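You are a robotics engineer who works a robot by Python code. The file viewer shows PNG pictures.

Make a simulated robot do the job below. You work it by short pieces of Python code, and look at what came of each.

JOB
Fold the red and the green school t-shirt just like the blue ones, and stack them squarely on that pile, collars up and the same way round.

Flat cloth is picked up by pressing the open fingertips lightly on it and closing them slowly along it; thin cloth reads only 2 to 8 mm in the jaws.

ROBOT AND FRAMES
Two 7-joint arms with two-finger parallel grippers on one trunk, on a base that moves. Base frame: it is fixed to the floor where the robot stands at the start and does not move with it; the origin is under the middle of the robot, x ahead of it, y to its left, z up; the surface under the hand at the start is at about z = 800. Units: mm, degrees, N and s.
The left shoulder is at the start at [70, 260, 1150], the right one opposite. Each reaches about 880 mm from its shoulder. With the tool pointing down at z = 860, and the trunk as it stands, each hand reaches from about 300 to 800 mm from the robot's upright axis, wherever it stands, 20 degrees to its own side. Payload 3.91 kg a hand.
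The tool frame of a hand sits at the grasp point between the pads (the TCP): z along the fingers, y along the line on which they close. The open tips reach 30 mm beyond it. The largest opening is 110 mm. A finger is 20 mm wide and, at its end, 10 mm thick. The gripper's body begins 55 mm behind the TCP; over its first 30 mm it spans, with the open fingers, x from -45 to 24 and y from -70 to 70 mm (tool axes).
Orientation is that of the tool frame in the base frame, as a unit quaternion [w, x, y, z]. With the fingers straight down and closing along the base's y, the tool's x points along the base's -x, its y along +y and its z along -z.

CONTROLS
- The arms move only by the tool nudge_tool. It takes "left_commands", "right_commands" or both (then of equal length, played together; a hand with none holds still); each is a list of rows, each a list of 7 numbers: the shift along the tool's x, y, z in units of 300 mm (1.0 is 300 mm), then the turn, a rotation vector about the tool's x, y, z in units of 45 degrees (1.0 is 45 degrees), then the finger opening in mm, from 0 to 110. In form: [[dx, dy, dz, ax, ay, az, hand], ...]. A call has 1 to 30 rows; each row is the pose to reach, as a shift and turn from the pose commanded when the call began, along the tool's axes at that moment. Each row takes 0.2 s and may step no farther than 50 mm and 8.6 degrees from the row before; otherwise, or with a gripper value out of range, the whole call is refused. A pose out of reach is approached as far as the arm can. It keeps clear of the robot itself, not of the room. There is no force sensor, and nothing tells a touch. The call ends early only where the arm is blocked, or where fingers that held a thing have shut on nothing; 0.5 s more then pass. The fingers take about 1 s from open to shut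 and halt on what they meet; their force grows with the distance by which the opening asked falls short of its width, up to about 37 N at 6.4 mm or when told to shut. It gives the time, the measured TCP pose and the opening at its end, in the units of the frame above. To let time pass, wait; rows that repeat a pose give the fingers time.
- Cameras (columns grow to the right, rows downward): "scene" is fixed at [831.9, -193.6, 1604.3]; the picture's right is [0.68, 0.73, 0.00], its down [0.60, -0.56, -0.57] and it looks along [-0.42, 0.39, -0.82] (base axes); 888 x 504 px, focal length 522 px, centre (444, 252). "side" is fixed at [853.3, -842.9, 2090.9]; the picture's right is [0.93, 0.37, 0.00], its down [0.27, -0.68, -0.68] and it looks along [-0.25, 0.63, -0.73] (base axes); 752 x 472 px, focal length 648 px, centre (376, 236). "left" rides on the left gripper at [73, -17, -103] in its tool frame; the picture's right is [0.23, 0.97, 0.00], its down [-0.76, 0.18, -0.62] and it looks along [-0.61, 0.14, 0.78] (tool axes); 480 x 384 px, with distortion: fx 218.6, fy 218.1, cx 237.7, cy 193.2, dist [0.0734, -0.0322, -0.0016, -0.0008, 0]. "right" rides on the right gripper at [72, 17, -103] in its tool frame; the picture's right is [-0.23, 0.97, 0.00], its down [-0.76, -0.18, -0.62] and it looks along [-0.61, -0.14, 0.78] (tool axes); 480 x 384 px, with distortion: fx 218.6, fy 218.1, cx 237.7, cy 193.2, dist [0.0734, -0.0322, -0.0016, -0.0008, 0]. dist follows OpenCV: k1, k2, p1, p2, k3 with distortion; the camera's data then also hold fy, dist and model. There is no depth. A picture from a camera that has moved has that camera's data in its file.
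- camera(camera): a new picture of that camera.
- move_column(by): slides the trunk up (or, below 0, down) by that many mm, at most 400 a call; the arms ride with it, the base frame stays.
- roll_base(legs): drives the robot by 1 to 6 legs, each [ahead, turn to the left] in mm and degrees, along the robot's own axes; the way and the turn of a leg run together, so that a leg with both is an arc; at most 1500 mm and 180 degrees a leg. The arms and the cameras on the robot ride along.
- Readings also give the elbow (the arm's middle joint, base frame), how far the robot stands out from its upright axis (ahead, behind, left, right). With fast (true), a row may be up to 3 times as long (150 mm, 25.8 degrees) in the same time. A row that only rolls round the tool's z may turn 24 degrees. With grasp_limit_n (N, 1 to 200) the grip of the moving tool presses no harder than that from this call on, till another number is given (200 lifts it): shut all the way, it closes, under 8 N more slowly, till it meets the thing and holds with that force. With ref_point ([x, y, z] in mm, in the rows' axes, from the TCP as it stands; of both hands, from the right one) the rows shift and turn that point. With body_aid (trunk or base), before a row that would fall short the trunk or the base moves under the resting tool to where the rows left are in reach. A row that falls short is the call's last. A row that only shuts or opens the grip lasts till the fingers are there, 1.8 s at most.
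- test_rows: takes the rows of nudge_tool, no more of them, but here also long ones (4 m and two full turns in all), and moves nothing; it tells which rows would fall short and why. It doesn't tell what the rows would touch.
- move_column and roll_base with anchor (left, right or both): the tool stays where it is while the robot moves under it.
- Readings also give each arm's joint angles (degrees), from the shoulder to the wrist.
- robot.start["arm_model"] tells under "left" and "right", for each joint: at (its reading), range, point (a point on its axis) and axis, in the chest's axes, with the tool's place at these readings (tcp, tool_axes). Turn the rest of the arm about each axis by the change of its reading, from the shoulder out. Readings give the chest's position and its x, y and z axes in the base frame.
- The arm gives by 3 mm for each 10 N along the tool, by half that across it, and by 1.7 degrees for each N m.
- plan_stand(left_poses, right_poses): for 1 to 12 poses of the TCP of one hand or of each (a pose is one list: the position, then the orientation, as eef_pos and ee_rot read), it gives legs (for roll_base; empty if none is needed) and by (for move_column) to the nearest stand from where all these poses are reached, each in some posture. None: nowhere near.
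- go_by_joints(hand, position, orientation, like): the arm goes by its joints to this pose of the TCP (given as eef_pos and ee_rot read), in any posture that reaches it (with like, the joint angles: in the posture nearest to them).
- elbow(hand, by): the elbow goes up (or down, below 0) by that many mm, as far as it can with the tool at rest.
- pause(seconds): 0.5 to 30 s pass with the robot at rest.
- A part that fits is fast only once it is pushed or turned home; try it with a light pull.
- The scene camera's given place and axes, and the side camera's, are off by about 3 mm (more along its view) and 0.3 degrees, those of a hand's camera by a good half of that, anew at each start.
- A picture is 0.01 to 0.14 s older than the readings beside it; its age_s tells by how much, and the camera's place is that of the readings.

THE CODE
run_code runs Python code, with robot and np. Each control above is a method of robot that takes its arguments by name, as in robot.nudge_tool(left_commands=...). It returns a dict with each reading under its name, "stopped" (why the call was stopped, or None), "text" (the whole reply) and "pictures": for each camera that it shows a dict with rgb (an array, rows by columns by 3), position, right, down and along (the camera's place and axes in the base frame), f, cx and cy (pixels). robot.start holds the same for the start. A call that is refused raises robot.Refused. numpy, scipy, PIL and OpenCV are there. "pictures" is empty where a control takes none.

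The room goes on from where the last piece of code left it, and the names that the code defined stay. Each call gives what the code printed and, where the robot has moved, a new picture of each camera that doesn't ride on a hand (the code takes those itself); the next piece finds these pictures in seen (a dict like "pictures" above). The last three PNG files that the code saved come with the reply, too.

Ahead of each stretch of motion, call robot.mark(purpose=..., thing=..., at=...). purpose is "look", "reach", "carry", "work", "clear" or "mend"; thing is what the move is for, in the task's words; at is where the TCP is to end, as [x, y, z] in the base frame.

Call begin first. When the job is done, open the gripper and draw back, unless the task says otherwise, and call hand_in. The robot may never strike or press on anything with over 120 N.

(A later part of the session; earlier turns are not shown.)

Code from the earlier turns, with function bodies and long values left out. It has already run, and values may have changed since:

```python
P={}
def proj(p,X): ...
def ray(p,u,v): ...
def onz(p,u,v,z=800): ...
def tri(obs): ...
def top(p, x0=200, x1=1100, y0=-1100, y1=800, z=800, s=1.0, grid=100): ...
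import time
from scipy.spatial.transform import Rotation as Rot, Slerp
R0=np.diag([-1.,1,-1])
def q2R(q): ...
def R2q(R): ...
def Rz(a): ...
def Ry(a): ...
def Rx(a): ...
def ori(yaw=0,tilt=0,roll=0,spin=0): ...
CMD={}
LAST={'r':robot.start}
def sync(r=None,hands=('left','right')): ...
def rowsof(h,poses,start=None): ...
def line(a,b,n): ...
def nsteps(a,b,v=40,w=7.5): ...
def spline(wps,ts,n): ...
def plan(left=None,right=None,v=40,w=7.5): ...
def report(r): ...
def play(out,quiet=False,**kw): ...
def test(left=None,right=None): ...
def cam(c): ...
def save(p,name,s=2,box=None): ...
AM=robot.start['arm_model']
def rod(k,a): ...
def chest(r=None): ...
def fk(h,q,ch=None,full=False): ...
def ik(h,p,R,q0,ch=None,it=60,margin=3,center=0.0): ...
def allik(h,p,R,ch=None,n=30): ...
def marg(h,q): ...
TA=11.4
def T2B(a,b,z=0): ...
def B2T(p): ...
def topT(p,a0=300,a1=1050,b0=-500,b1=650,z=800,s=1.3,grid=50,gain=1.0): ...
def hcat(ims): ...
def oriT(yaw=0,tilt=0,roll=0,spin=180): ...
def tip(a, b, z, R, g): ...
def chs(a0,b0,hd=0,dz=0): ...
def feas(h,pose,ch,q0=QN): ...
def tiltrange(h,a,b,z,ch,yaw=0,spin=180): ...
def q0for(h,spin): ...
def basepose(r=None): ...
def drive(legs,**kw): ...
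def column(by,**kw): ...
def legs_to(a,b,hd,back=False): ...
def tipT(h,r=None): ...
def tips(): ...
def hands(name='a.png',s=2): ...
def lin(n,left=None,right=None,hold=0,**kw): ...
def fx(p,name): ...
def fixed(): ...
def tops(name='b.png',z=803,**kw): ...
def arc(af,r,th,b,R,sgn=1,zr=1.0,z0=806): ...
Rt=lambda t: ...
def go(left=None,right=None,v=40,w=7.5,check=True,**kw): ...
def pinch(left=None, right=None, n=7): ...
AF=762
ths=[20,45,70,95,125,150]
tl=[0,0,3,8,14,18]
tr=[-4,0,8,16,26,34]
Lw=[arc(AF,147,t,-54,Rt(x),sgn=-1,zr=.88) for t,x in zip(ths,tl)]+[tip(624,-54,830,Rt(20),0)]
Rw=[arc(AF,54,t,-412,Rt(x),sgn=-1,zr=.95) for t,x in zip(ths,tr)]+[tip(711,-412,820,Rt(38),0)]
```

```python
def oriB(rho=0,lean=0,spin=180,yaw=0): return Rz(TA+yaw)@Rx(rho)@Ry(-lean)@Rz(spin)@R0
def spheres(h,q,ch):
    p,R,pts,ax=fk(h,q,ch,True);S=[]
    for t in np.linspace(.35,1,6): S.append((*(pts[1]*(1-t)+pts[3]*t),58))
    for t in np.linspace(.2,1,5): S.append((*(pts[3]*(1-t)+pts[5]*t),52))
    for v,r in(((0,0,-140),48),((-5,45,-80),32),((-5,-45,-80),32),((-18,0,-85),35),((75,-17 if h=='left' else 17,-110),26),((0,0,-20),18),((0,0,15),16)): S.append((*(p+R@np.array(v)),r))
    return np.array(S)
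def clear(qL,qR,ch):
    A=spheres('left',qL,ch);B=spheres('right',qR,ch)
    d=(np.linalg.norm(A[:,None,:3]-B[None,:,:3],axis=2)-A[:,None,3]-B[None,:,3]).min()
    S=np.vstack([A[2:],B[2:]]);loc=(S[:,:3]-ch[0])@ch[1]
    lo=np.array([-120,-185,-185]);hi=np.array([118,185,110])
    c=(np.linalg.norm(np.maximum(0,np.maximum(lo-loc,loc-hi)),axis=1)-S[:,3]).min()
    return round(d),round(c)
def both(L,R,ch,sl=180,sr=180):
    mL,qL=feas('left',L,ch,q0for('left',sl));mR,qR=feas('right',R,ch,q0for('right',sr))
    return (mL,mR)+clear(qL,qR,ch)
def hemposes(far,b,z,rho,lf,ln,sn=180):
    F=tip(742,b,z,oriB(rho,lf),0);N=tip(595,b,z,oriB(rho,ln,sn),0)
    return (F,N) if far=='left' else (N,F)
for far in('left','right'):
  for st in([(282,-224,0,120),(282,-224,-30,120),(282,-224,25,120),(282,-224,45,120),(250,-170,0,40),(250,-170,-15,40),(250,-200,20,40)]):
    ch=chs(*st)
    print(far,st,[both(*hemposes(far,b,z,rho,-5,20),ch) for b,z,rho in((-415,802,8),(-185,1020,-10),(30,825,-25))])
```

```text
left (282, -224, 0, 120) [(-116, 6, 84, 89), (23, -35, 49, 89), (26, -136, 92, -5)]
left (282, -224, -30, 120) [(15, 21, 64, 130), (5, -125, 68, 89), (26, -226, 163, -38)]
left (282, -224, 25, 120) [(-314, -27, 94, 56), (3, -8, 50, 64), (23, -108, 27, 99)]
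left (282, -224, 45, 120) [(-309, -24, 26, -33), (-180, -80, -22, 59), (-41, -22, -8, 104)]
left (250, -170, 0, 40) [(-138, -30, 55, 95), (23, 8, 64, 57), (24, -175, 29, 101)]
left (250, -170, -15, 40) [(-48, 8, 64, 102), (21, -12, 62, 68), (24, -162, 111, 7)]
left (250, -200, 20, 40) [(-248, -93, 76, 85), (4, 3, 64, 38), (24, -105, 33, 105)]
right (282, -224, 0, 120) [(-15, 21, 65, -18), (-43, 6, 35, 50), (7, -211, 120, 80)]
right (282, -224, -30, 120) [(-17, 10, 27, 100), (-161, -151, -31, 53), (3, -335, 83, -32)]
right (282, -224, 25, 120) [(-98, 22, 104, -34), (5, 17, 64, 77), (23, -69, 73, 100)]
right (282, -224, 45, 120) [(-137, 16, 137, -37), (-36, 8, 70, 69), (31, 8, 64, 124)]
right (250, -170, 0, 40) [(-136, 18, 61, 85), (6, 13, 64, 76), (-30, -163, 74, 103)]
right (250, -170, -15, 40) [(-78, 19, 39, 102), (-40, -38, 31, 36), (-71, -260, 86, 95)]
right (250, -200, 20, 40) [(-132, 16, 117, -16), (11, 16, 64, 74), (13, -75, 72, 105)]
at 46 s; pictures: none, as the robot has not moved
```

```python
for st in([(282,-224,-25,120),(282,-224,-35,120),(282,-224,-45,120),(282,-224,-35,200),(230,-224,-30,120),(230,-224,-40,120),(200,-224,-40,120),(200,-224,-30,120),(200,-224,-30,40)]):
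    ch=chs(*st)
    for lf,ln in((0,20),(15,30)):
        print(st,lf,[both(*hemposes('left',b,z,rho,lf,ln),ch) for b,z,rho in((-415,802,8),(-430,1030,-10),(-300,950,-20),(-210,825,-30))])
```

```text
(282, -224, -25, 120) 0 [(13, 20, 52, 118), (22, 3, 52, 86), (19, -73, 43, 102), (23, -148, 48, 82)]
(282, -224, -25, 120) 15 [(9, 20, 33, 113), (19, -29, 10, 56), (10, -89, 27, 93), (15, -50, 35, 15)]
(282, -224, -35, 120) 0 [(15, 21, 52, 127), (21, 10, 52, 85), (9, -95, 53, 101), (16, -47, 58, -13)]
(282, -224, -35, 120) 15 [(11, 24, 33, 120), (18, 5, 33, 76), (-9, -102, 45, 88), (10, -32, 43, 0)]
(282, -224, -45, 120) 0 [(16, 21, 52, 112), (18, 5, 52, 82), (-11, -118, 77, 91), (12, -70, 84, -16)]
(282, -224, -45, 120) 15 [(12, 26, 33, 102), (14, 3, 33, 79), (-54, -114, 76, 76), (6, -55, 67, -30)]
(282, -224, -35, 200) 0 [(14, 27, 52, 98), (21, 6, 52, 102), (17, -90, 51, 95), (29, -34, 67, -21)]
(282, -224, -35, 200) 15 [(10, 39, 33, 97), (17, 3, 32, 96), (10, -93, 40, 80), (23, -26, 45, -14)]
(230, -224, -30, 120) 0 [(13, 22, 52, 129), (21, 14, 52, 95), (23, -75, 57, 104), (28, -42, 68, -2)]
(230, -224, -30, 120) 15 [(11, 26, 33, 124), (18, 11, 33, 89), (14, -80, 40, 104), (19, -26, 47, -2)]
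(230, -224, -40, 120) 0 [(15, 22, 52, 114), (19, 7, 52, 89), (14, -103, 72, 104), (21, -78, 90, -6)]
(230, -224, -40, 120) 15 [(12, 27, 33, 104), (16, 7, 33, 89), (4, -98, 59, 104), (14, -62, 68, 6)]
(200, -224, -40, 120) 0 [(15, 22, 52, 110), (18, 7, 52, 91), (19, -103, 79, 104), (26, -94, 105, -7)]
(200, -224, -40, 120) 15 [(12, 28, 33, 99), (16, 7, 33, 93), (9, -93, 63, 103), (18, -75, 79, 5)]
(200, -224, -30, 120) 0 [(12, 23, 52, 128), (20, 14, 52, 98), (23, -71, 62, 104), (33, -54, 77, 5)]
(200, -224, -30, 120) 15 [(11, 27, 33, 121), (18, 13, 33, 96), (19, -73, 43, 104), (24, -35, 52, 14)]
(200, -224, -30, 40) 0 [(13, 22, 52, 135), (19, 17, 52, 83), (21, -65, 67, 93), (24, -163, 83, 96)]
(200, -224, -30, 40) 15 [(12, 22, 33, 132), (18, 17, 33, 81), (15, -68, 44, 93), (14, -51, 50, 23)]
at 46 s; pictures: none, as the robot has not moved
```

```python
def minrho(h,a,b,z,ch,lean,spin=180):
    best=None
    for rho in range(20,-41,-5):
        if feas(h,tip(a,b,z,oriB(rho,lean,spin),0),ch,q0for(h,spin))[0]>=5: best=rho
        elif best is not None: break
    return best
for st in([(282,-224,-20,120),(230,-224,-20,120),(230,-224,-20,200),(200,-224,-20,40),(250,-224,-10,120)]):
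    ch=chs(*st);print(st,'start',both(*hemposes('left',-415,802,5,0,15),ch),both(*hemposes('left',-415,802,0,10,25),ch))
    for ln in(0,15,30):
        print('   lean',ln,[minrho('right',595,b,z,ch,ln) for b,z in((-430,1020),(-330,980),(-260,900),(-210,825),(-100,825),(30,825))])
```

```text
(282, -224, -20, 120) start (11, 18, 39, 111) (13, 10, 36, 115)
   lean 0 [-25, -10, 5, 10, None, None]
   lean 15 [-20, -5, 10, 15, None, None]
   lean 30 [None, None, None, 20, 5, None]
(230, -224, -20, 120) start (10, 19, 39, 108) (14, 15, 36, 116)
   lean 0 [-25, -10, 0, 10, None, None]
   lean 15 [-25, -5, 5, 10, None, None]
   lean 30 [None, 5, 15, 15, 5, None]
(230, -224, -20, 200) start (3, 23, 39, 89) (15, 28, 36, 89)
   lean 0 [-25, -10, 0, 10, None, None]
   lean 15 [-20, -5, 0, 5, 15, None]
   lean 30 [-10, 5, 5, 0, 5, None]
(200, -224, -20, 40) start (10, 20, 39, 116) (14, 16, 36, 124)
   lean 0 [-30, -10, 0, 10, None, None]
   lean 15 [-30, -10, 5, 10, None, None]
   lean 30 [-25, -5, 10, 15, None, None]
(250, -224, -10, 120) start (-27, 18, 37, 88) (3, 10, 36, 93)
   lean 0 [-35, -20, -5, 0, 15, None]
   lean 15 [-30, -10, 0, 5, 20, None]
   lean 30 [None, None, 20, 15, -5, None]
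at 46 s; pictures: none, as the robot has not moved
```

```python
def fkB(h,Q):
    m=AM[h];N=len(Q);R=np.tile(np.eye(3),(N,1,1));t=np.zeros((N,3));pts=[];axs=[]
    for i in range(7):
        k=m['_ax'][i];p=m['_pt'][i];pts.append(R@p+t);axs.append(R@k)
        K=np.array([[0,-k[2],k[1]],[k[2],0,-k[0]],[-k[1],k[0],0]]);a=np.radians(Q[:,i]-m['at'][i])[:,None,None]
        Qm=np.eye(3)+np.sin(a)*K+(1-np.cos(a))*(K@K)
        t=t+np.einsum('nij,nj->ni',R,p-Qm@p);R=R@Qm
    return R@np.array(m['tcp'])+t,R@np.array(m['tool_axes']).T,np.stack(pts,1),np.stack(axs,1)
def ikB(h,Pc,Rc,Q0,margin=4,it=45):
    # poses in the chest frame
    rg=AM[h]['_rg'];lo=rg[:,0]+margin;hi=rg[:,1]-margin;Q=np.clip(np.array(Q0,float)*np.ones((len(Pc),1)),lo,hi)
    for k in range(it):
        p,R,pts,axs=fkB(h,Q)
        e=np.hstack([(Pc-p)/200,Rot.from_matrix(Rc@R.transpose(0,2,1)).as_rotvec()])
        J=np.concatenate([np.cross(axs,p[:,None]-pts)/200,axs],2).transpose(0,2,1)
        free=np.ones_like(Q);u=(Q-(lo+hi)/2)/((hi-lo)/2);g=-0.25*u**5*(k<it-12)
        for _ in range(2):
            Jf=J*free[:,None,:];g2=g*free
            dq=g2+np.einsum('nji,nj->ni',Jf,np.linalg.solve(Jf@Jf.transpose(0,2,1)+2e-3*np.eye(6),(e-np.einsum('nij,nj->ni',Jf,g2))[...,None])[...,0])
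            free=free*~(((Q<=lo+1e-6)&(dq<0))|((Q>=hi-1e-6)&(dq>0)))
        dq=np.degrees(dq);dq*=np.minimum(1,15/np.abs(dq).max(1,keepdims=True).clip(1e-9));Q=np.clip(Q+dq,lo,hi)
    p,R,_,_=fkB(h,Q)
    err=np.linalg.norm(Pc-p,axis=1)+3*np.degrees(Rot.from_matrix(Rc@R.transpose(0,2,1)).magnitude())
    return Q,err
def reachB(h,poses,stands,spin=180):
    CH=[chs(*s) for s in stands];c=np.array([x[0] for x in CH]);Cm=np.array([x[1] for x in CH])
    Pw=np.array([p[0] for p in poses]);Rw=np.array([p[1] for p in poses])
    Pc=np.einsum('sji,spj->spi',Cm,Pw[None]-c[:,None]).reshape(-1,3);Rc=np.einsum('sji,pjk->spik',Cm,Rw).reshape(-1,3,3)
    Q,err=ikB(h,Pc,Rc,q0for(h,spin));return Q.reshape(len(stands),len(poses),7),err.reshape(len(stands),len(poses))
import itertools
stands=list(itertools.product((60,130,200,270),(-420,-320,-224,-120),(-30,-15,0,15,30),(0,120)))
t0=time.time()
res=[]
leans=[(0,10),(15,25),(30,35)]
for far in('left','right'):
  for be in(30,-100,-220):
    keys=((-415,802,3),(be-215,1030,-5),(be-80,950,-10),(be,825,-15))
    for lf,ln in leans:
        ps=[hemposes(far,b,z,rho,lf,ln) for b,z,rho in keys]
        _,eL=reachB('left',[p[0] for p in ps],stands);_,eR=reachB('right',[p[1] for p in ps],stands)
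        e=np.maximum(eL,eR).max(1);o=np.argsort(e)[:4]
        print(far,be,(lf,ln),[(stands[i],round(e[i])) for i in o])
print(time.time()-t0)
```

```text
left 30 (0, 10) [((200, -420, 30, 0), 143), ((270, -120, -15, 120), 146), ((270, -120, -30, 120), 147), ((200, -120, -15, 120), 147)]
left 30 (15, 25) [((200, -120, -15, 120), 89), ((130, -120, -15, 120), 89), ((200, -224, 0, 120), 104), ((270, -120, -15, 120), 111)]
left 30 (30, 35) [((130, -120, -15, 120), 78), ((130, -120, -15, 0), 88), ((200, -120, -15, 0), 94), ((60, -120, -15, 120), 94)]
left -100 (0, 10) [((270, -120, -15, 0), 75), ((270, -120, -15, 120), 76), ((270, -320, 15, 0), 81), ((200, -224, 0, 0), 84)]
left -100 (15, 25) [((130, -120, -30, 120), 47), ((200, -120, -30, 120), 50), ((270, -120, -30, 120), 65), ((200, -120, -15, 120), 65)]
left -100 (30, 35) [((130, -120, -30, 120), 40), ((130, -120, -30, 0), 44), ((130, -120, -15, 120), 49), ((130, -224, 0, 120), 53)]
left -220 (0, 10) [((200, -120, -30, 120), 39), ((270, -120, -30, 120), 41), ((200, -120, -30, 0), 43), ((270, -120, -30, 0), 44)]
left -220 (15, 25) [((130, -120, -30, 120), 20), ((200, -120, -30, 120), 32), ((130, -224, -30, 120), 34), ((130, -120, -30, 0), 37)]
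left -220 (30, 35) [((60, -224, -15, 120), 0), ((60, -120, -30, 120), 0), ((60, -320, 0, 120), 6), ((130, -120, -30, 120), 6)]
right 30 (0, 10) [((270, -320, 30, 120), 82), ((270, -224, 30, 120), 121), ((270, -224, 15, 120), 131), ((270, -320, 30, 0), 133)]
right 30 (15, 25) [((270, -320, 30, 120), 41), ((200, -320, 30, 120), 42), ((200, -224, 15, 120), 70), ((270, -224, 15, 120), 75)]
right 30 (30, 35) [((270, -320, 30, 120), 22), ((200, -320, 30, 120), 27), ((130, -320, 30, 120), 56), ((270, -224, 15, 120), 60)]
right -100 (0, 10) [((270, -320, 30, 120), 43), ((270, -420, 30, 120), 54), ((270, -320, 15, 120), 60), ((200, -420, 30, 0), 61)]
right -100 (15, 25) [((200, -420, 30, 120), 12), ((200, -320, 15, 120), 25), ((200, -224, 0, 120), 35), ((200, -120, -15, 120), 40)]
right -100 (30, 35) [((200, -420, 30, 120), 0), ((130, -420, 30, 120), 7), ((130, -320, 15, 120), 11), ((200, -320, 15, 120), 14)]
right -220 (0, 10) [((270, -420, 15, 0), 36), ((270, -420, 15, 120), 44), ((270, -420, 30, 120), 46), ((270, -320, 0, 0), 47)]
right -220 (15, 25) [((200, -420, 15, 120), 7), ((130, -420, 15, 120), 23), ((200, -224, -15, 120), 28), ((60, -420, 15, 0), 36)]
right -220 (30, 35) [((130, -420, 15, 120), 0), ((60, -420, 15, 0), 0), ((130, -320, 0, 120), 13), ((130, -224, -15, 120), 19)]
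6.080951690673828
at 46 s; pictures: none, as the robot has not moved
```

```python
stands=list(itertools.product((40,100,160,220,282),(-224,),range(-45,50,5),(120,)))
path=[(-415,802,4),(-350,930,0),(-270,1010,-3),(-185,1030,-6),(-100,1005,-10),(-30,940,-15),(25,825,-20)]
for far in('left','right'):
  for lf,ln in [(10,20),(20,30),(30,35)]:
    ps=[hemposes(far,b,z,rho,lf,ln) for b,z,rho in path]
    _,eL=reachB('left',[p[0] for p in ps],stands);_,eR=reachB('right',[p[1] for p in ps],stands)
    e=np.maximum(eL,eR).reshape(5,19,-1)
    for i,a0 in enumerate((40,100,160,220,282)):
        s=[]
        for k in range(len(path)):
            ok=np.arange(-45,50,5)[e[i,:,k]<2];s.append((int(ok.min()),int(ok.max())) if len(ok) else '-')
        print(far,(lf,ln),a0,s)
```

```text
left (10, 20) 40 [(-35, -35), (-30, -15), (-20, -5), (-5, 5), (10, 10), '-', '-']
left (10, 20) 100 [(-40, -25), (-35, -10), (-20, 0), (-5, 10), (10, 20), (25, 25), '-']
left (10, 20) 160 [(-45, -15), (-35, -5), (-20, 5), (-5, 15), (15, 25), (30, 30), '-']
left (10, 20) 220 [(-45, -15), (-40, -5), (-20, 5), (0, 20), (20, 30), (35, 40), '-']
left (10, 20) 282 [(-45, -15), (-35, -15), '-', (15, 15), (30, 40), (40, 45), '-']
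left (20, 30) 40 [(-40, -30), (-35, -10), (-20, 0), (-5, 10), (10, 15), '-', '-']
left (20, 30) 100 [(-45, -15), (-35, -5), (-20, 5), (-5, 15), (15, 25), (30, 30), (20, 20)]
left (20, 30) 160 [(-45, -10), (-40, -5), (-15, 10), (5, 20), (20, 30), (35, 35), '-']
left (20, 30) 220 [(-45, -10), (-40, -10), '-', (15, 15), (30, 35), (45, 45), '-']
left (20, 30) 282 [(-45, -15), '-', '-', '-', '-', '-', '-']
left (30, 35) 40 [(-45, -20), (-35, -5), (-20, 5), (-5, 15), (15, 20), (25, 25), (20, 20)]
left (30, 35) 100 [(-45, -10), (-40, -5), (-20, 10), (0, 20), (20, 30), (30, 35), (20, 20)]
left (30, 35) 160 [(-45, -10), (-45, 0), (-10, 5), (10, 20), (30, 35), (40, 40), '-']
left (30, 35) 220 [(-45, -10), (-40, -20), '-', '-', (40, 40), '-', '-']
left (30, 35) 282 [(-45, -5), '-', '-', '-', '-', '-', '-']
right (10, 20) 40 ['-', (-5, -5), (0, 10), (10, 20), (25, 35), (40, 40), '-']
right (10, 20) 100 [(-15, -15), (-15, -5), (-5, 10), (5, 25), (15, 40), (30, 45), (45, 45)]
right (10, 20) 160 [(-25, -20), (-20, -5), (-10, 10), (0, 30), (10, 45), (25, 45), (40, 45)]
right (10, 20) 220 [(-30, -25), (-25, -15), (-15, 5), (0, 30), (10, 45), (25, 45), (35, 45)]
right (10, 20) 282 [(-40, -35), (-30, -30), (-10, -10), (15, 25), (25, 45), (25, 45), (35, 45)]
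right (20, 30) 40 [(-10, -10), (-10, -5), (-5, 10), (5, 25), (10, 35), (30, 45), '-']
right (20, 30) 100 [(-25, -5), (-20, -5), (-10, 10), (0, 25), (15, 40), (25, 45), (40, 45)]
right (20, 30) 160 [(-30, -5), (-25, -15), (-15, 5), (-5, 25), (10, 45), (25, 45), (25, 45)]
right (20, 30) 220 [(-40, 0), '-', (-15, -15), (5, 20), (20, 45), (25, 45), (35, 45)]
right (20, 30) 282 [(-5, -5), '-', '-', '-', (35, 45), (30, 45), (40, 45)]
right (30, 35) 40 [(-20, -5), (-20, -5), (-10, 10), (0, 25), (10, 40), (15, 45), (45, 45)]
right (30, 35) 100 [(-30, -5), (-25, -10), (-15, 10), (-5, 25), (10, 45), (15, 45), (25, 45)]
right (30, 35) 160 [(-35, 0), (-30, -25), (-20, -5), (0, 25), (10, 45), (25, 45), (25, 45)]
right (30, 35) 220 [(-5, 0), '-', '-', '-', (20, 45), (25, 45), (40, 45)]
right (30, 35) 282 [(-5, -5), '-', '-', '-', (35, 45), (30, 45), (45, 45)]
at 46 s; pictures: none, as the robot has not moved
```

```python
stands=[s for s in itertools.product((60,120,180,240),range(-150,401,50),range(-75,-19,10),(0,120,220))]
print(len(stands))
t0=time.time()
path=[(-415,802,4),(-350,930,0),(-270,1010,-5),(-185,1030,-10),(-100,1005,-15),(-30,940,-20),(25,825,-25)]
for lf,ln in [(-5,10),(10,20),(20,30)]:
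    ps=[hemposes('left',b,z,rho,lf,ln) for b,z,rho in path]
    _,eL=reachB('left',[p[0] for p in ps],stands);_,eR=reachB('right',[p[1] for p in ps],stands)
    e=np.maximum(eL,eR)
    for nm,sl in(('all',slice(0,7)),('first',slice(0,4)),('second',slice(3,7))):
        m=e[:,sl].max(1);o=np.argsort(m)[:6]
        print((lf,ln),nm,(m<2).sum(),[(stands[i],round(m[i])) for i in o])
print(time.time()-t0)
```

```text
864
(-5, 10) all 0 [((240, 100, -45, 120), 95), ((240, 50, -55, 220), 97), ((240, 100, -55, 220), 98), ((240, 100, -65, 220), 101), ((240, 0, -45, 220), 103), ((240, 150, -65, 220), 107)]
(-5, 10) first 1 [((240, 0, -45, 0), 2), ((240, -50, -35, 0), 9), ((240, 50, -55, 0), 12), ((240, -150, -25, 0), 21), ((240, -100, -35, 0), 26), ((240, 50, -55, 120), 27)]
(-5, 10) second 3 [((240, 250, -45, 220), 0), ((240, 300, -45, 220), 0), ((240, 350, -55, 220), 0), ((180, 200, -35, 220), 4), ((240, 300, -55, 220), 5), ((240, 250, -35, 220), 8)]
(10, 20) all 0 [((240, 100, -65, 220), 71), ((240, 50, -55, 220), 76), ((240, 0, -45, 220), 84), ((240, 100, -65, 120), 86), ((240, 100, -45, 120), 87), ((240, 150, -65, 220), 91)]
(10, 20) first 2 [((240, 50, -55, 0), 0), ((240, 0, -45, 0), 0), ((180, 0, -45, 0), 5), ((240, -50, -35, 0), 6), ((240, 100, -65, 0), 6), ((240, 0, -45, 120), 9)]
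(10, 20) second 18 [((240, 350, -65, 220), 0), ((240, 350, -55, 120), 0), ((240, 400, -65, 120), 0), ((180, 200, -35, 220), 0), ((180, 250, -45, 220), 0), ((240, 250, -45, 220), 0)]
(20, 30) all 0 [((240, 50, -55, 220), 60), ((240, 0, -35, 220), 61), ((180, 100, -55, 120), 66), ((240, 50, -55, 120), 70), ((240, 150, -65, 120), 72), ((240, 200, -65, 0), 75)]
(20, 30) first 7 [((240, 100, -65, 0), 0), ((240, 50, -55, 0), 0), ((240, 50, -45, 0), 0), ((240, 0, -45, 0), 0), ((180, 0, -45, 0), 0), ((180, 50, -55, 0), 0)]
(20, 30) second 47 [((240, 400, -75, 120), 0), ((180, 250, -35, 220), 0), ((240, 350, -55, 120), 0), ((180, 350, -65, 120), 0), ((240, 300, -65, 120), 0), ((240, 300, -65, 220), 0)]
8.561654567718506
at 46 s; pictures: none, as the robot has not moved
```

```python
stands=[s for s in itertools.product((80,150,220,290),range(-424,77,100),range(-45,46,15),(100,190,275)) if s[0]+(-70*np.cos(np.radians(s[2]))+110*abs(np.sin(np.radians(s[2]))))<300]
print(len(stands));t0=time.time()
def herr(h,a,lean,be):
    keys=[(-415,802,(0,8)),(be-215,980,(-20,0,20)),(be-90,940,(-25,-5,10)),(be,825,(-25,-10))]
    ps=[tip(a,b,z,oriB(r,lean),0) for b,z,rs in keys for r in rs]
    _,e=reachB(h,ps,stands);i=np.cumsum([0]+[len(k[2]) for k in keys])
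    return np.stack([e[:,i[k]:i[k+1]].min(1) for k in range(len(keys))],1)
for far,near in(('left','right'),('right','left')):
  for be in(25,-100,-200):
    EF={l:herr(far,742,l,be) for l in(0,15,30)};EN={l:herr(near,595,l,be) for l in(10,25,40)}
    out=[]
    for lf in EF:
        for ln in EN:
            if ln>lf:
                m=np.maximum(EF[lf],EN[ln]).max(1)
                out+=[(round(m[i]),stands[i],lf,ln) for i in np.argsort(m)[:4]]
    print(far,be,sorted(out)[:6])
print(time.time()-t0)
```

```text
468
left 25 [(16, (220, 76, -45, 100), 30, 40), (19, (220, -24, -30, 100), 30, 40), (25, (150, -24, -30, 100), 30, 40), (31, (220, -24, -30, 100), 15, 25), (31, (220, -24, -30, 100), 15, 40), (32, (290, -24, -30, 100), 15, 25)]
left -100 [(0, (150, -24, -45, 100), 15, 40), (0, (150, -24, -45, 100), 30, 40), (0, (150, -24, -45, 190), 30, 40), (0, (220, -124, -30, 100), 0, 25), (0, (220, -124, -30, 190), 15, 25), (0, (220, -124, -30, 190), 15, 40)]
left -200 [(0, (80, -24, -45, 100), 30, 40), (0, (150, -124, -45, 100), 0, 40), (0, (150, -124, -45, 190), 15, 40), (0, (150, -24, -45, 190), 30, 40), (0, (220, -324, 0, 190), 15, 25), (0, (220, -224, -30, 190), 0, 25)]
right 25 [(4, (220, -424, 45, 100), 30, 40), (12, (220, -324, 30, 100), 30, 40), (21, (220, -324, 30, 100), 15, 40), (21, (290, -324, 30, 190), 30, 40), (22, (220, -324, 30, 190), 30, 40), (24, (220, -324, 30, 100), 15, 25)]
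right -100 [(0, (150, -324, 15, 100), 30, 40), (0, (220, -424, 30, 100), 15, 40), (0, (220, -424, 30, 100), 30, 40), (0, (220, -424, 45, 100), 0, 40), (0, (220, -424, 45, 100), 15, 40), (0, (220, -424, 45, 190), 0, 25)]
right -200 [(0, (150, -424, 30, 100), 0, 40), (0, (150, -424, 30, 100), 15, 40), (0, (150, -424, 30, 100), 30, 40), (0, (150, -424, 30, 190), 30, 40), (0, (150, -324, 15, 100), 15, 25), (0, (220, -424, 30, 190), 0, 10)]
37.774996519088745
at 46 s; pictures: none, as the robot has not moved
```

```python
pathb=[(-405,802),(-375,870),(-330,935),(-270,985),(-200,1005),(-130,995),(-70,955),(-20,895),(20,825)]
rhos=np.arange(-40,21,5)
def rr(h,a,lean,st):
    ps=[tip(a,b,z,oriB(r,lean),0) for b,z in pathb for r in rhos]
    _,e=reachB(h,ps,[st]);e=e.reshape(len(pathb),-1)<2
    return ' '.join(('%3d..%-3d'%(rhos[x].min(),rhos[x].max()) if x.any() else '   --   ') for x in e)
for a0,dz,lf,ln in((180,120,10,20),(200,190,10,20),(150,120,15,25)):
    for hd in(-15,-5,25,35):
        st=(a0,-224,hd,dz)
        print(st,'L',rr('left',595,ln,st));print(st,'R',rr('right',742,lf,st))
    print()
```

```text
(180, -224, -15, 120) L -40..0   -40..5   -40..10  -20..20    5..20   20..20     --    -40..-35 -40..10 
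(180, -224, -15, 120) R -40..20  -20..20  -10..20    0..20   10..20     --       --       --       --   
(180, -224, -5, 120) L -40..-10 -40..-5  -40..0   -40..10  -20..20    0..20   10..20  -40..20  -40..20 
(180, -224, -5, 120) R -35..20  -30..20  -25..20  -15..20   -5..20   10..20   20..20     --       --   
(180, -224, 25, 120) L -40..-40 -40..-35 -40..-30 -40..-20 -40..-5  -40..5   -40..15  -40..20  -40..20 
(180, -224, 25, 120) R -40..20  -40..20  -40..20  -40..20  -40..20  -30..20  -25..20  -15..20  -15..20 
(180, -224, 35, 120) L    --       --       --    -40..-30 -40..-15 -40..-5  -40..5   -40..15  -40..20 
(180, -224, 35, 120) R -40..20  -35..20  -35..20  -40..20  -40..20  -35..20  -30..20  -25..20  -15..20 

(200, -224, -15, 190) L -40..20  -40..0   -40..5   -40..15    0..20   15..20     --    -40..-5  -40..15 
(200, -224, -15, 190) R -40..20  -20..20  -15..20   -5..20   10..20     --       --       --       --   
(200, -224, -5, 190) L -40..5   -40..-5  -40..-5  -40..5   -40..15   -5..20  -40..20  -40..20  -40..20 
(200, -224, -5, 190) R -40..20  -30..20  -25..20  -15..20   -5..20    5..20   20..20     --       --   
(200, -224, 25, 190) L -40..-35 -40..-30 -40..-25 -40..-20 -40..-5  -40..5   -40..15  -40..20  -40..20 
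(200, -224, 25, 190) R -40..20  -40..20  -40..20  -40..20  -40..20  -35..20  -25..20  -15..20  -15..20 
(200, -224, 35, 190) L    --       --    -40..-35 -40..-30 -40..-15 -40..-5  -40..10  -40..15  -40..20 
(200, -224, 35, 190) R -40..20  -40..20  -40..20  -40..20  -40..20  -35..20  -30..20  -25..20  -15..20 

(150, -224, -15, 120) L -40..0   -40..0   -40..10  -30..20    0..20   20..20     --    -40..-30 -40..10 
(150, -224, -15, 120) R -40..20  -20..20  -10..20    0..20   10..20     --       --       --       --   
(150, -224, -5, 120) L -40..10  -40..-5  -40..0   -40..10  -40..20   -5..20  -40..20  -40..20  -40..20 
(150, -224, -5, 120) R -35..20  -30..20  -25..20  -15..20   -5..20   10..20   20..20     --       --   
(150, -224, 25, 120) L    --    -40..-35 -40..-30 -40..-20 -40..-5  -40..5   -40..15  -40..20  -40..20 
(150, -224, 25, 120) R -40..20  -40..20  -40..20  -40..20  -35..20  -30..20  -25..20  -15..20  -20..20 
(150, -224, 35, 120) L    --       --       --    -40..-35 -40..-20 -40..-5  -40..10  -40..15  -40..20 
(150, -224, 35, 120) R -40..20  -35..20  -35..20  -35..20  -35..20  -35..20  -30..20  -25..20  -15..20
at 46 s; pictures: none, as the robot has not moved
```

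```python
robot.mark(purpose='reach',thing='red t-shirt, hem corners',at=T2B(745,-413,832).tolist())
drive([[-78,-7]])
column(70);tips()
Lw=[tip(585,-250,950,oriB(-12,12,-135),36),tip(598,-405,860,oriB(-3,20),36),tip(600,-413,825,oriB(3,20),36)]
Rw=[tip(700,-440,960,oriB(0,5,-135),36),tip(745,-420,860,oriB(4,10),36),tip(745,-413,825,oriB(5,10),36)]
def simclear(out):
    ch=chest();q={h:np.array(LAST['r'][h+'_joint angles'],float) for h in('left','right')};res=[]
    n=len(next(iter(out.values())))
    for i in range(n):
        es=[]
        for h in out:
            q[h],e,a=ik(h,out[h][i][0],out[h][i][1],q[h],ch,it=25,center=0.1);es.append(round(e+3*a))
        res.append(clear(q['left'],q['right'],ch)+(max(es),))
    r=np.array(res);print('  clearance arms',r[:,0].min(),'chest',r[:,1].min(),'ik err',r[:,2].max());return r
simclear(plan(Lw,Rw));print(test(Lw,Rw))
```

```text
t=47.8 stopped=None
  left [566.9   4.7 939.4] err [0. 0. 0.] 0.0deg w=37.1 q=[101, 14, -123, 136, -61, -13, 115]
  right [ 632.9 -321.5  939.6] err [0. 0. 0.] 0.0deg w=34.6 q=[100, 23, -122, 131, -63, -10, -76]
  base [ 202.1 -220.5   -6.3] [242.2, -173.6, 1268.9]
t=49.2 stopped=None
  left [ 565.8    4.1 1010. ] err [0. 0. 0.] 0.0deg w=37.1 q=[101, 14, -122, 136, -61, -13, 115]
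  right [ 631.7 -322.2 1009.5] err [0. 0. 0.] 0.0deg w=34.6 q=[101, 23, -122, 131, -63, -10, -76]
  chest [240.5, -174.4, 1336.7]
  tips [[555.5, -107.7, 980.0], [555.6, -440.7, 979.5]]
  clearance arms 22 chest 7 ik err 10
left hand would fall short: row 2, 3 (row 2: the arm would meet the robot's body; short by 9.0 mm and 2.0 degrees; no clear posture reaches the last pose from here; it does with the tool turned by [-15.0, -24.0, -8.0] degrees about the base axes; with body_aid the robot looks for a place from which the rows are in reach)
at 49 s; pictures: scene, side
```

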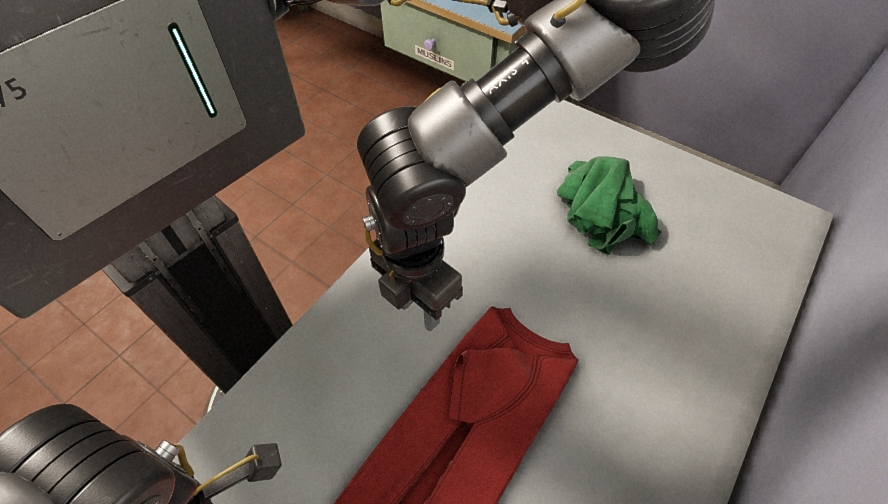

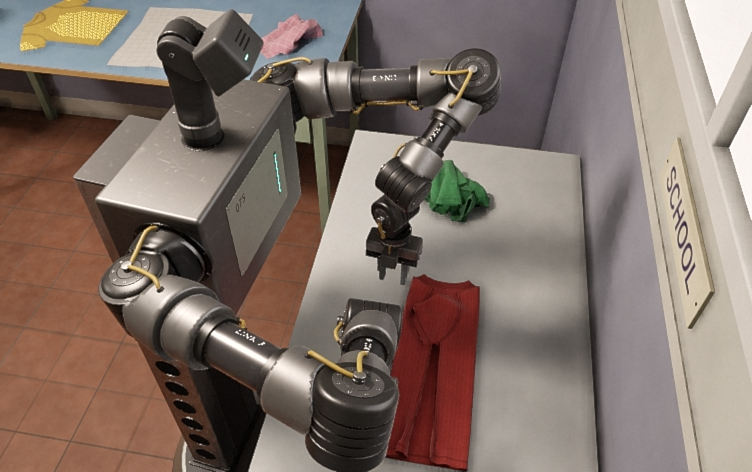

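```python
def short(t): return 'ok' if 'every row' in t else t[t.find('(')+1:][:95]
for ln,lf in((20,10),(12,0),(8,-3),(4,-6)):
    for rho in(3,-3,-10):
        Lw=[tip(585,-250,930,oriB(-15,ln/2,-135),36),tip(598,-395,860,oriB(-10,ln),36),tip(598,-413,803,oriB(rho,ln),36)]
        Rw=[tip(700,-440,960,oriB(0,lf/2,-135),36),tip(745,-420,860,oriB(4,lf),36),tip(745,-413,803,oriB(5,lf),36)]
        print(ln,lf,rho,short(test(Lw,Rw)))
```

```text
20 10 3 row 3: the arm would meet the robot's body; short by 40.0 mm and 9.0 degrees; no clear posture 
20 10 -3 row 3: the arm would meet the robot's body; short by 25.0 mm and 3.0 degrees; no clear posture 
20 10 -10 ok
12 0 3 row 3: the arm would meet the robot's body; short by 30.0 mm and 6.0 degrees; no clear posture 
12 0 -3 row 3: the arm would meet the robot's body; short by 13.0 mm and 1.0 degrees; no clear posture 
12 0 -10 ok
8 -3 3 row 3: the arm would meet the robot's body; short by 28.0 mm and 6.0 degrees; no clear posture 
8 -3 -3 row 3: the arm would meet the robot's body; short by 13.0 mm and 1.0 degrees; no clear posture 
8 -3 -10 ok
4 -6 3 row 3: the arm would meet the robot's body; short by 27.0 mm and 6.0 degrees; no clear posture 
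4 -6 -3 row 3: the arm would meet the robot's body; short by 13.0 mm and 1.0 degrees; no clear posture 
4 -6 -10 ok
at 49 s; pictures: scene, side
```

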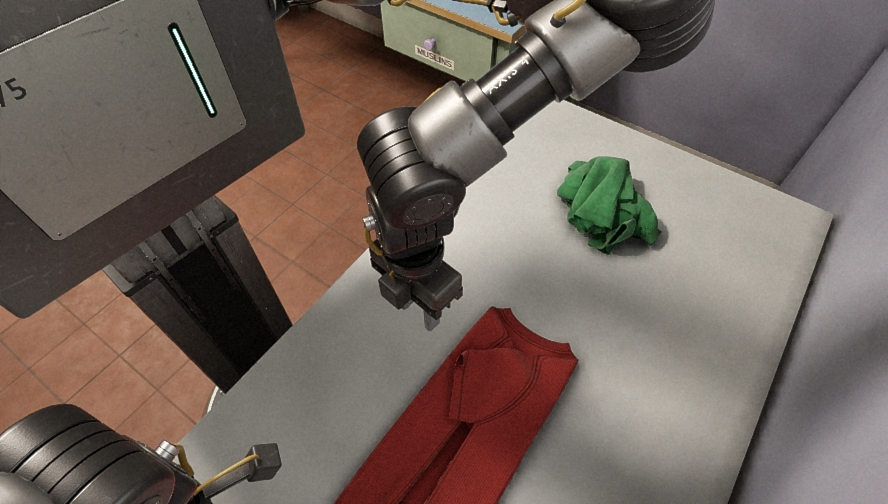

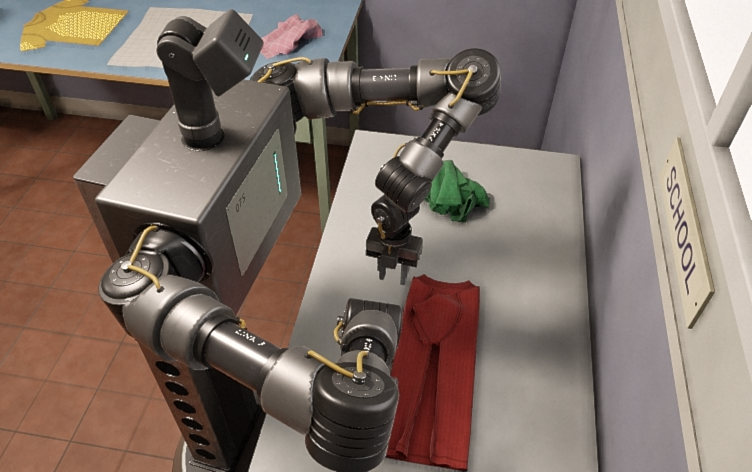

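```python
drive([[0,-10]])
Lw=[tip(585,-290,930,oriB(-12,8,-140),36),tip(598,-400,855,oriB(-3,17),36),tip(599,-413,822,oriB(3,17),36)]
Rw=[tip(700,-470,950,oriB(0,3,-140),36),tip(745,-420,855,oriB(4,7),36),tip(744,-413,822,oriB(5,7),36)]
simclear(plan(Lw,Rw));t=test(Lw,Rw);print(t)
if 'every row' in t:
    go(Lw,Rw,v=[40,40,20]);tips();hands()
    hcat([topT(P['left'],520,800,-500,-300,805,3,gain=1.6),topT(P['right'],520,800,-500,-300,805,3,gain=1.6)]).save('b.png')
```

```text
t=50.5 stopped=None
  left [ 592.2  -54.9 1009.6] err [0. 0. 0.] 0.0deg w=37.1 q=[101, 14, -122, 136, -61, -13, 115]
  right [ 599.4 -386.7 1010.5] err [0. 0. 0.] 0.0deg w=34.6 q=[101, 23, -122, 132, -63, -10, -76]
  base [ 202.7 -217.4  -16.5] [240.8, -171.8, 1336.7]
  clearance arms 23 chest 85 ik err 0
every row is in reach
t=53.7 stopped=None
  left [ 659.8 -291.6  850.9] err [-0.7 -1.9  0.3] 0.1deg w=37.1 q=[74, -24, -123, 70, -70, -20, 25]
  right [ 807.2 -262.1  851.7] err [-0.7 -1.   0. ] 0.2deg w=34.6 q=[75, 1, -114, 61, -53, -3, -44]
  tips [[597.9, -414.8, 822.3], [743.2, -413.8, 822.1]]
at 54 s; pictures: scene, side, a.png, b.png
```

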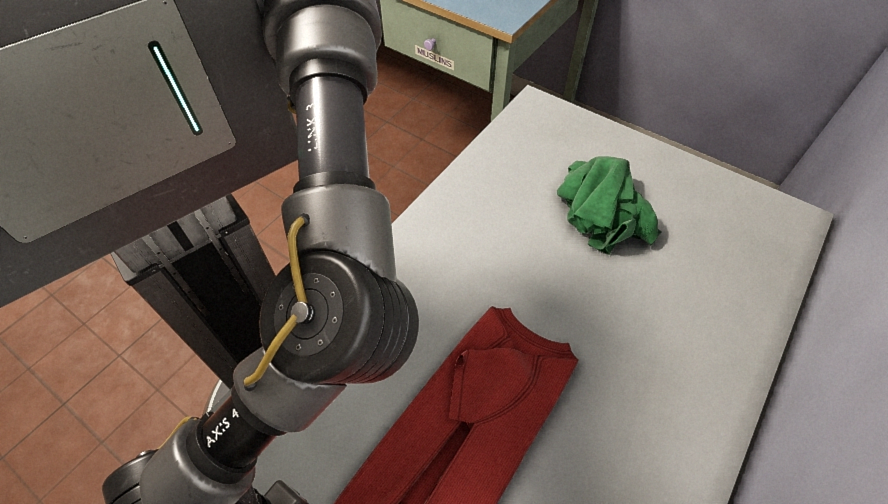

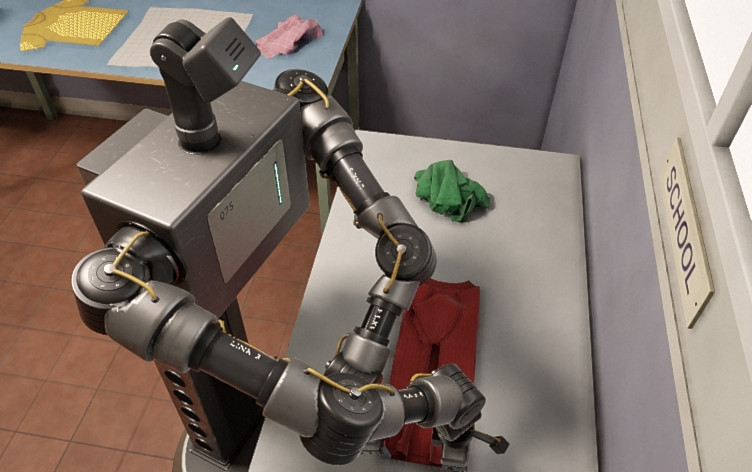

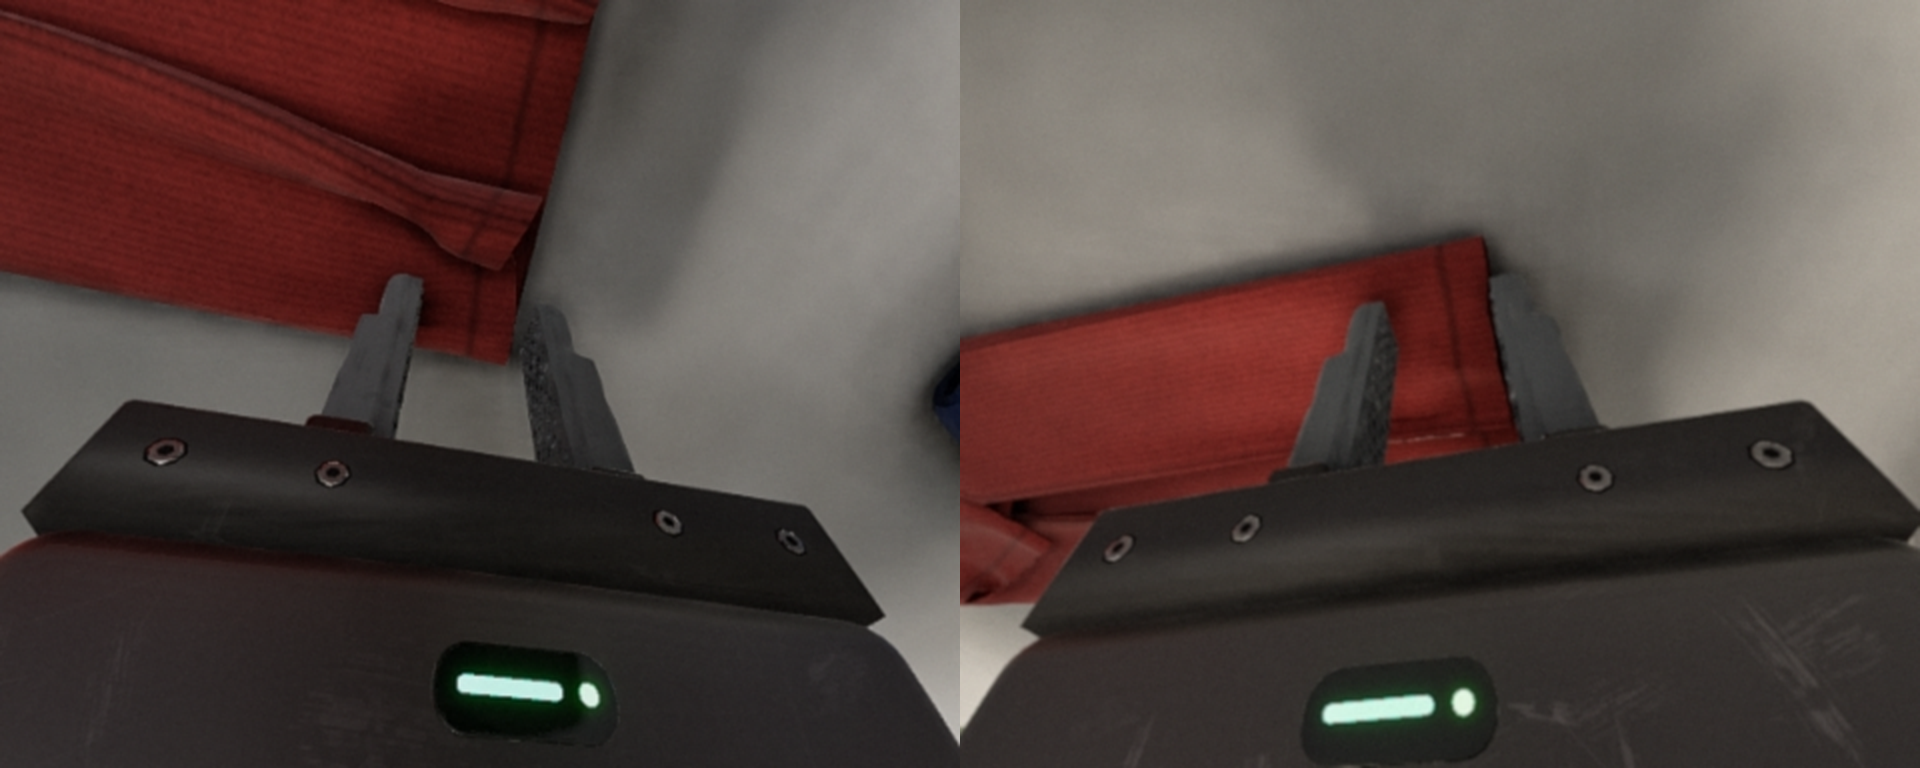

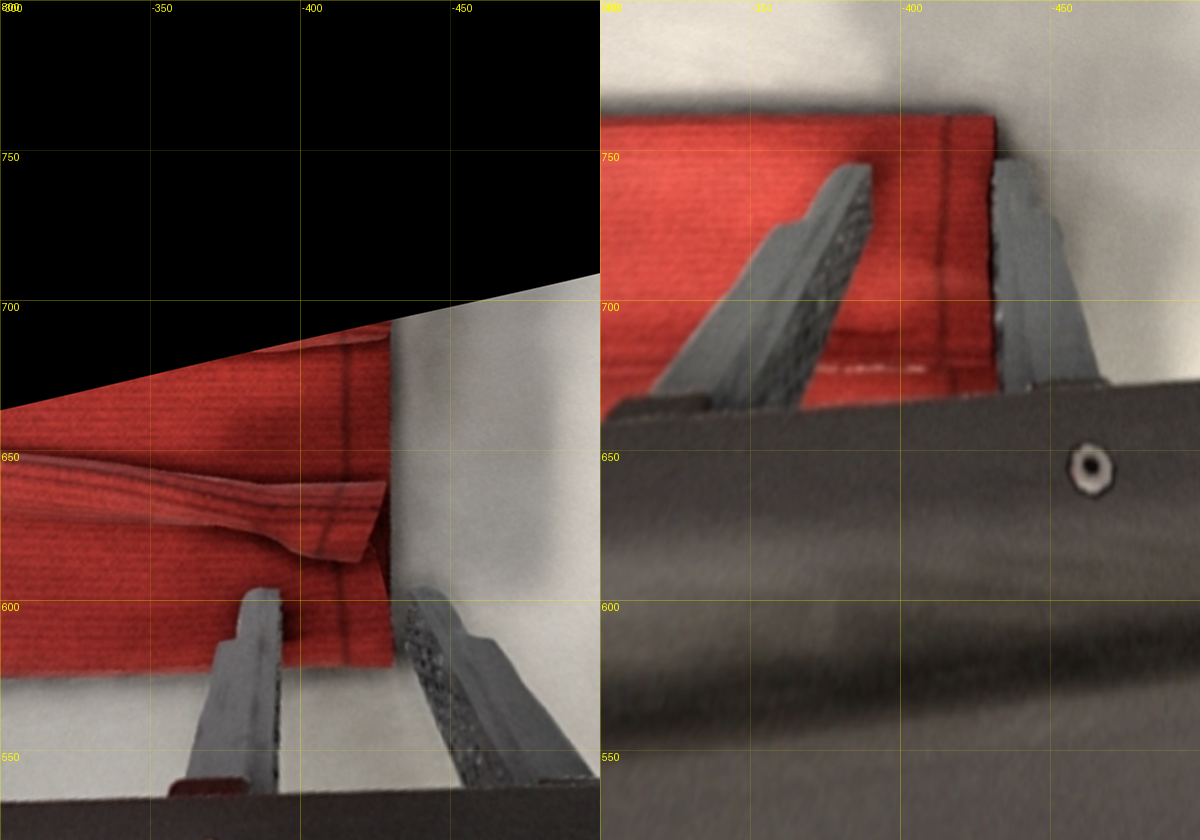

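```python
CMD['left']=(CMD['left'][0],CMD['left'][1],37.1);CMD['right']=(CMD['right'][0],CMD['right'][1],34.6)
go([tip(597,-413,803,oriB(3,17),37.1)],[tip(745,-415,801.5,oriB(5,7),34.6)],v=8);tips()
pinch(left=tip(597,-396,802,oriB(3,17),0),right=tip(745,-399,800.5,oriB(5,7),0));tips()
hands()
```

```text
t=54.7 stopped=None
  left [ 658.6 -291.2  833.9] err [ 0.  -1.1  2.3] 0.1deg w=37.1 q=[70, -23, -122, 67, -70, -22, 22]
  right [ 809.1 -264.   833.3] err [-0.2 -1.2  2.1] 0.4deg w=34.6 q=[73, 0, -116, 57, -51, -2, -46]
  tips [[596.9, -414.1, 805.3], [744.8, -416.0, 803.7]]
t=62.0 stopped=None
  left [ 654.1 -277.   834.3] err [-1.1 -3.6  3.7] 0.4deg w=6.6 q=[70, -21, -121, 71, -72, -26, 23]
  right [ 805.9 -248.9  833.9] err [-0.2 -1.8  3.7] 0.2deg w=7.3 q=[73, -2, -115, 56, -52, -2, -45]
  tips [[595.3, -399.3, 805.7], [744.5, -400.6, 804.3]]
at 62 s; pictures: scene, side, a.png
```

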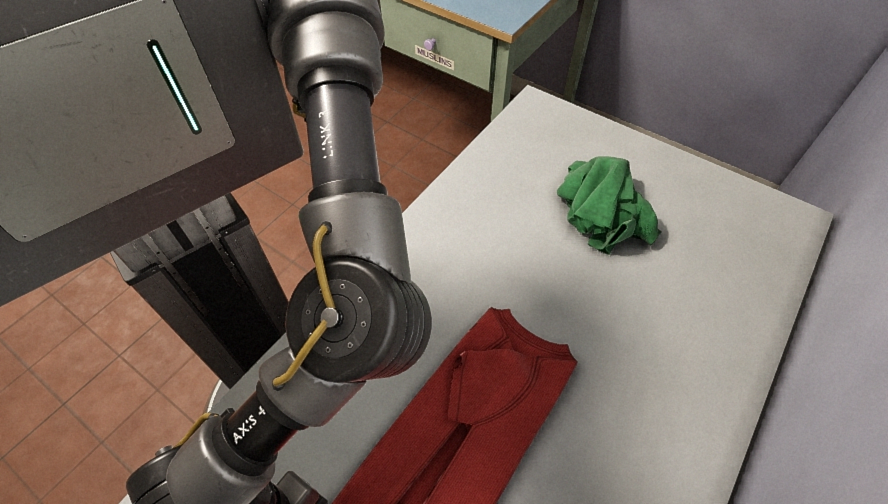

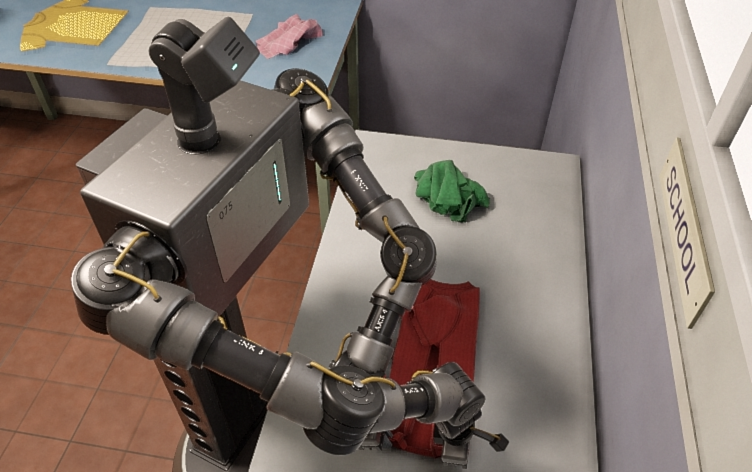

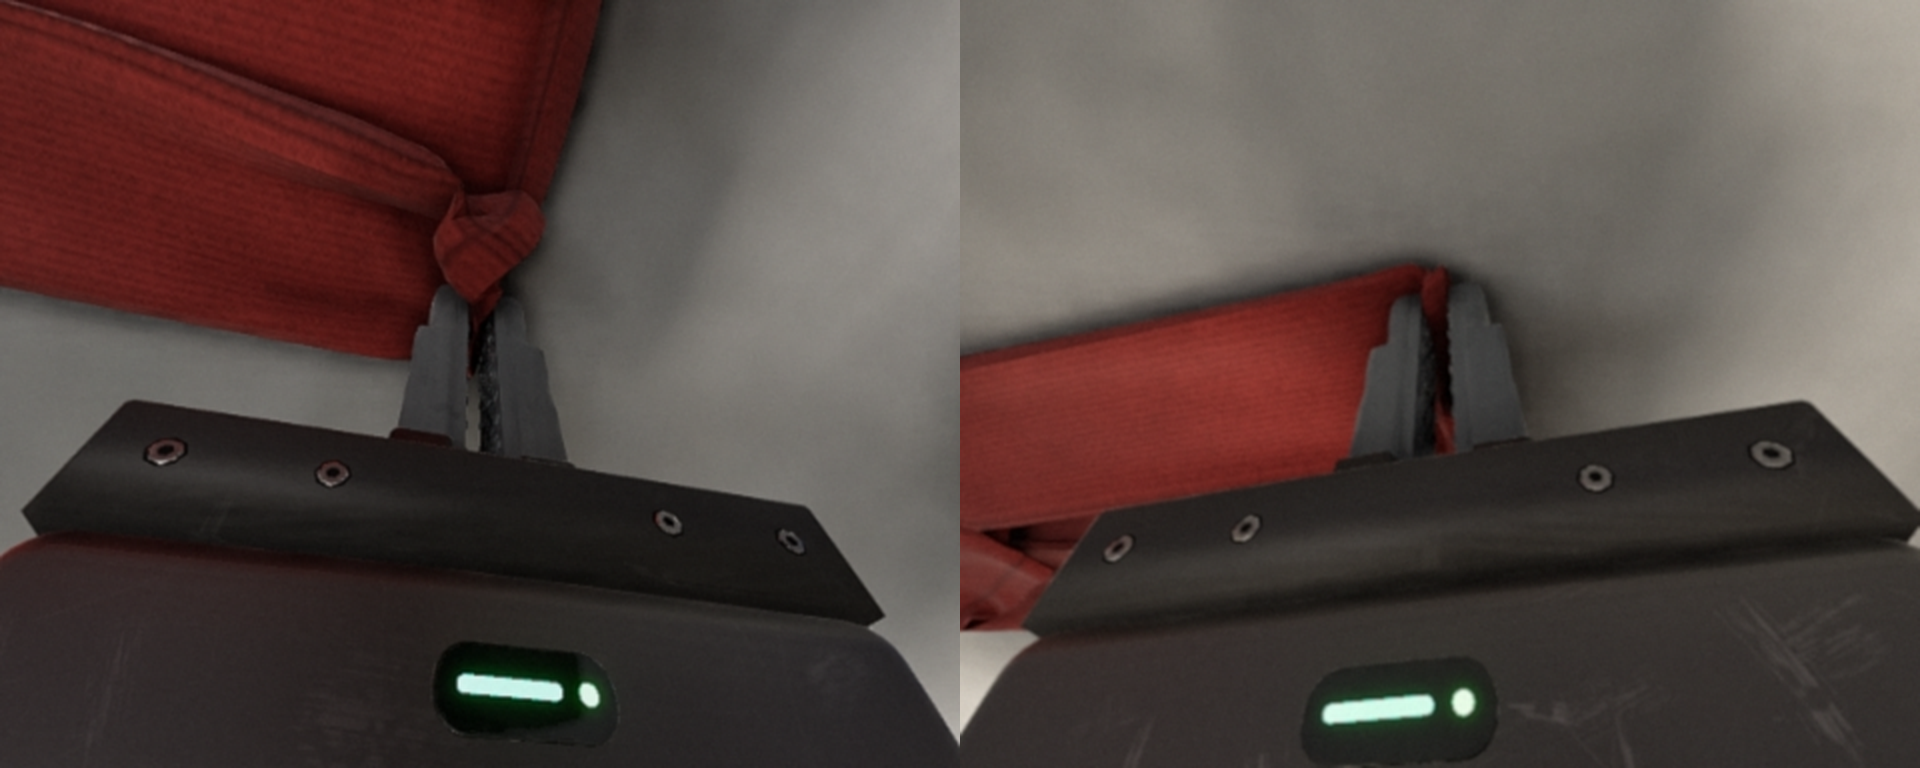

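```python
SWL=tip(597,-275,965,oriB(-26,17),0);SWR=tip(745,-275,965,oriB(2,7),0)
for hd in(-16,-5,5,15,27):
    print(hd,both(SWL,SWR,chs(203,-217,hd,187)))
for hd in(25,30):
    print('end',hd,[both(tip(597,b,z,oriB(-28,17),0),tip(745,b,z,oriB(r,7),0),chs(203,-217,hd,187)) for b,z,r in((-170,982,-8),(-67,950,-12),(-5,893,-14),(18,824,-14),(50,860,-8))])
robot.mark(purpose='work',thing='red t-shirt: fold the hem up to the collar',at=T2B(745,25,852).tolist())
Lw=[tip(597,-385,860,oriB(-5,17),0),tip(597,-338,925,oriB(-16,17),0),SWL]
Rw=[tip(745,-385,860,oriB(4,7),0),tip(745,-338,925,oriB(3,7),0),SWR]
simclear(plan(Lw,Rw,v=28));print(test(Lw,Rw))
```

```text
-16 (9, 9, 52, 113)
-5 (18, 18, 52, 134)
5 (24, 18, 52, 131)
15 (17, 17, 52, 118)
27 (8, 15, 52, 101)
end 25 [(27, 14, 48, 133), (30, 11, 42, 128), (32, 3, 39, 99), (36, -39, 51, 100), (34, 5, 48, 79)]
end 30 [(22, 14, 48, 125), (30, 12, 42, 138), (32, 7, 39, 115), (35, -10, 42, 97), (33, 3, 48, 100)]
  clearance arms 29 chest 97 ik err 0
every row is in reach
at 62 s; pictures: scene, side
```

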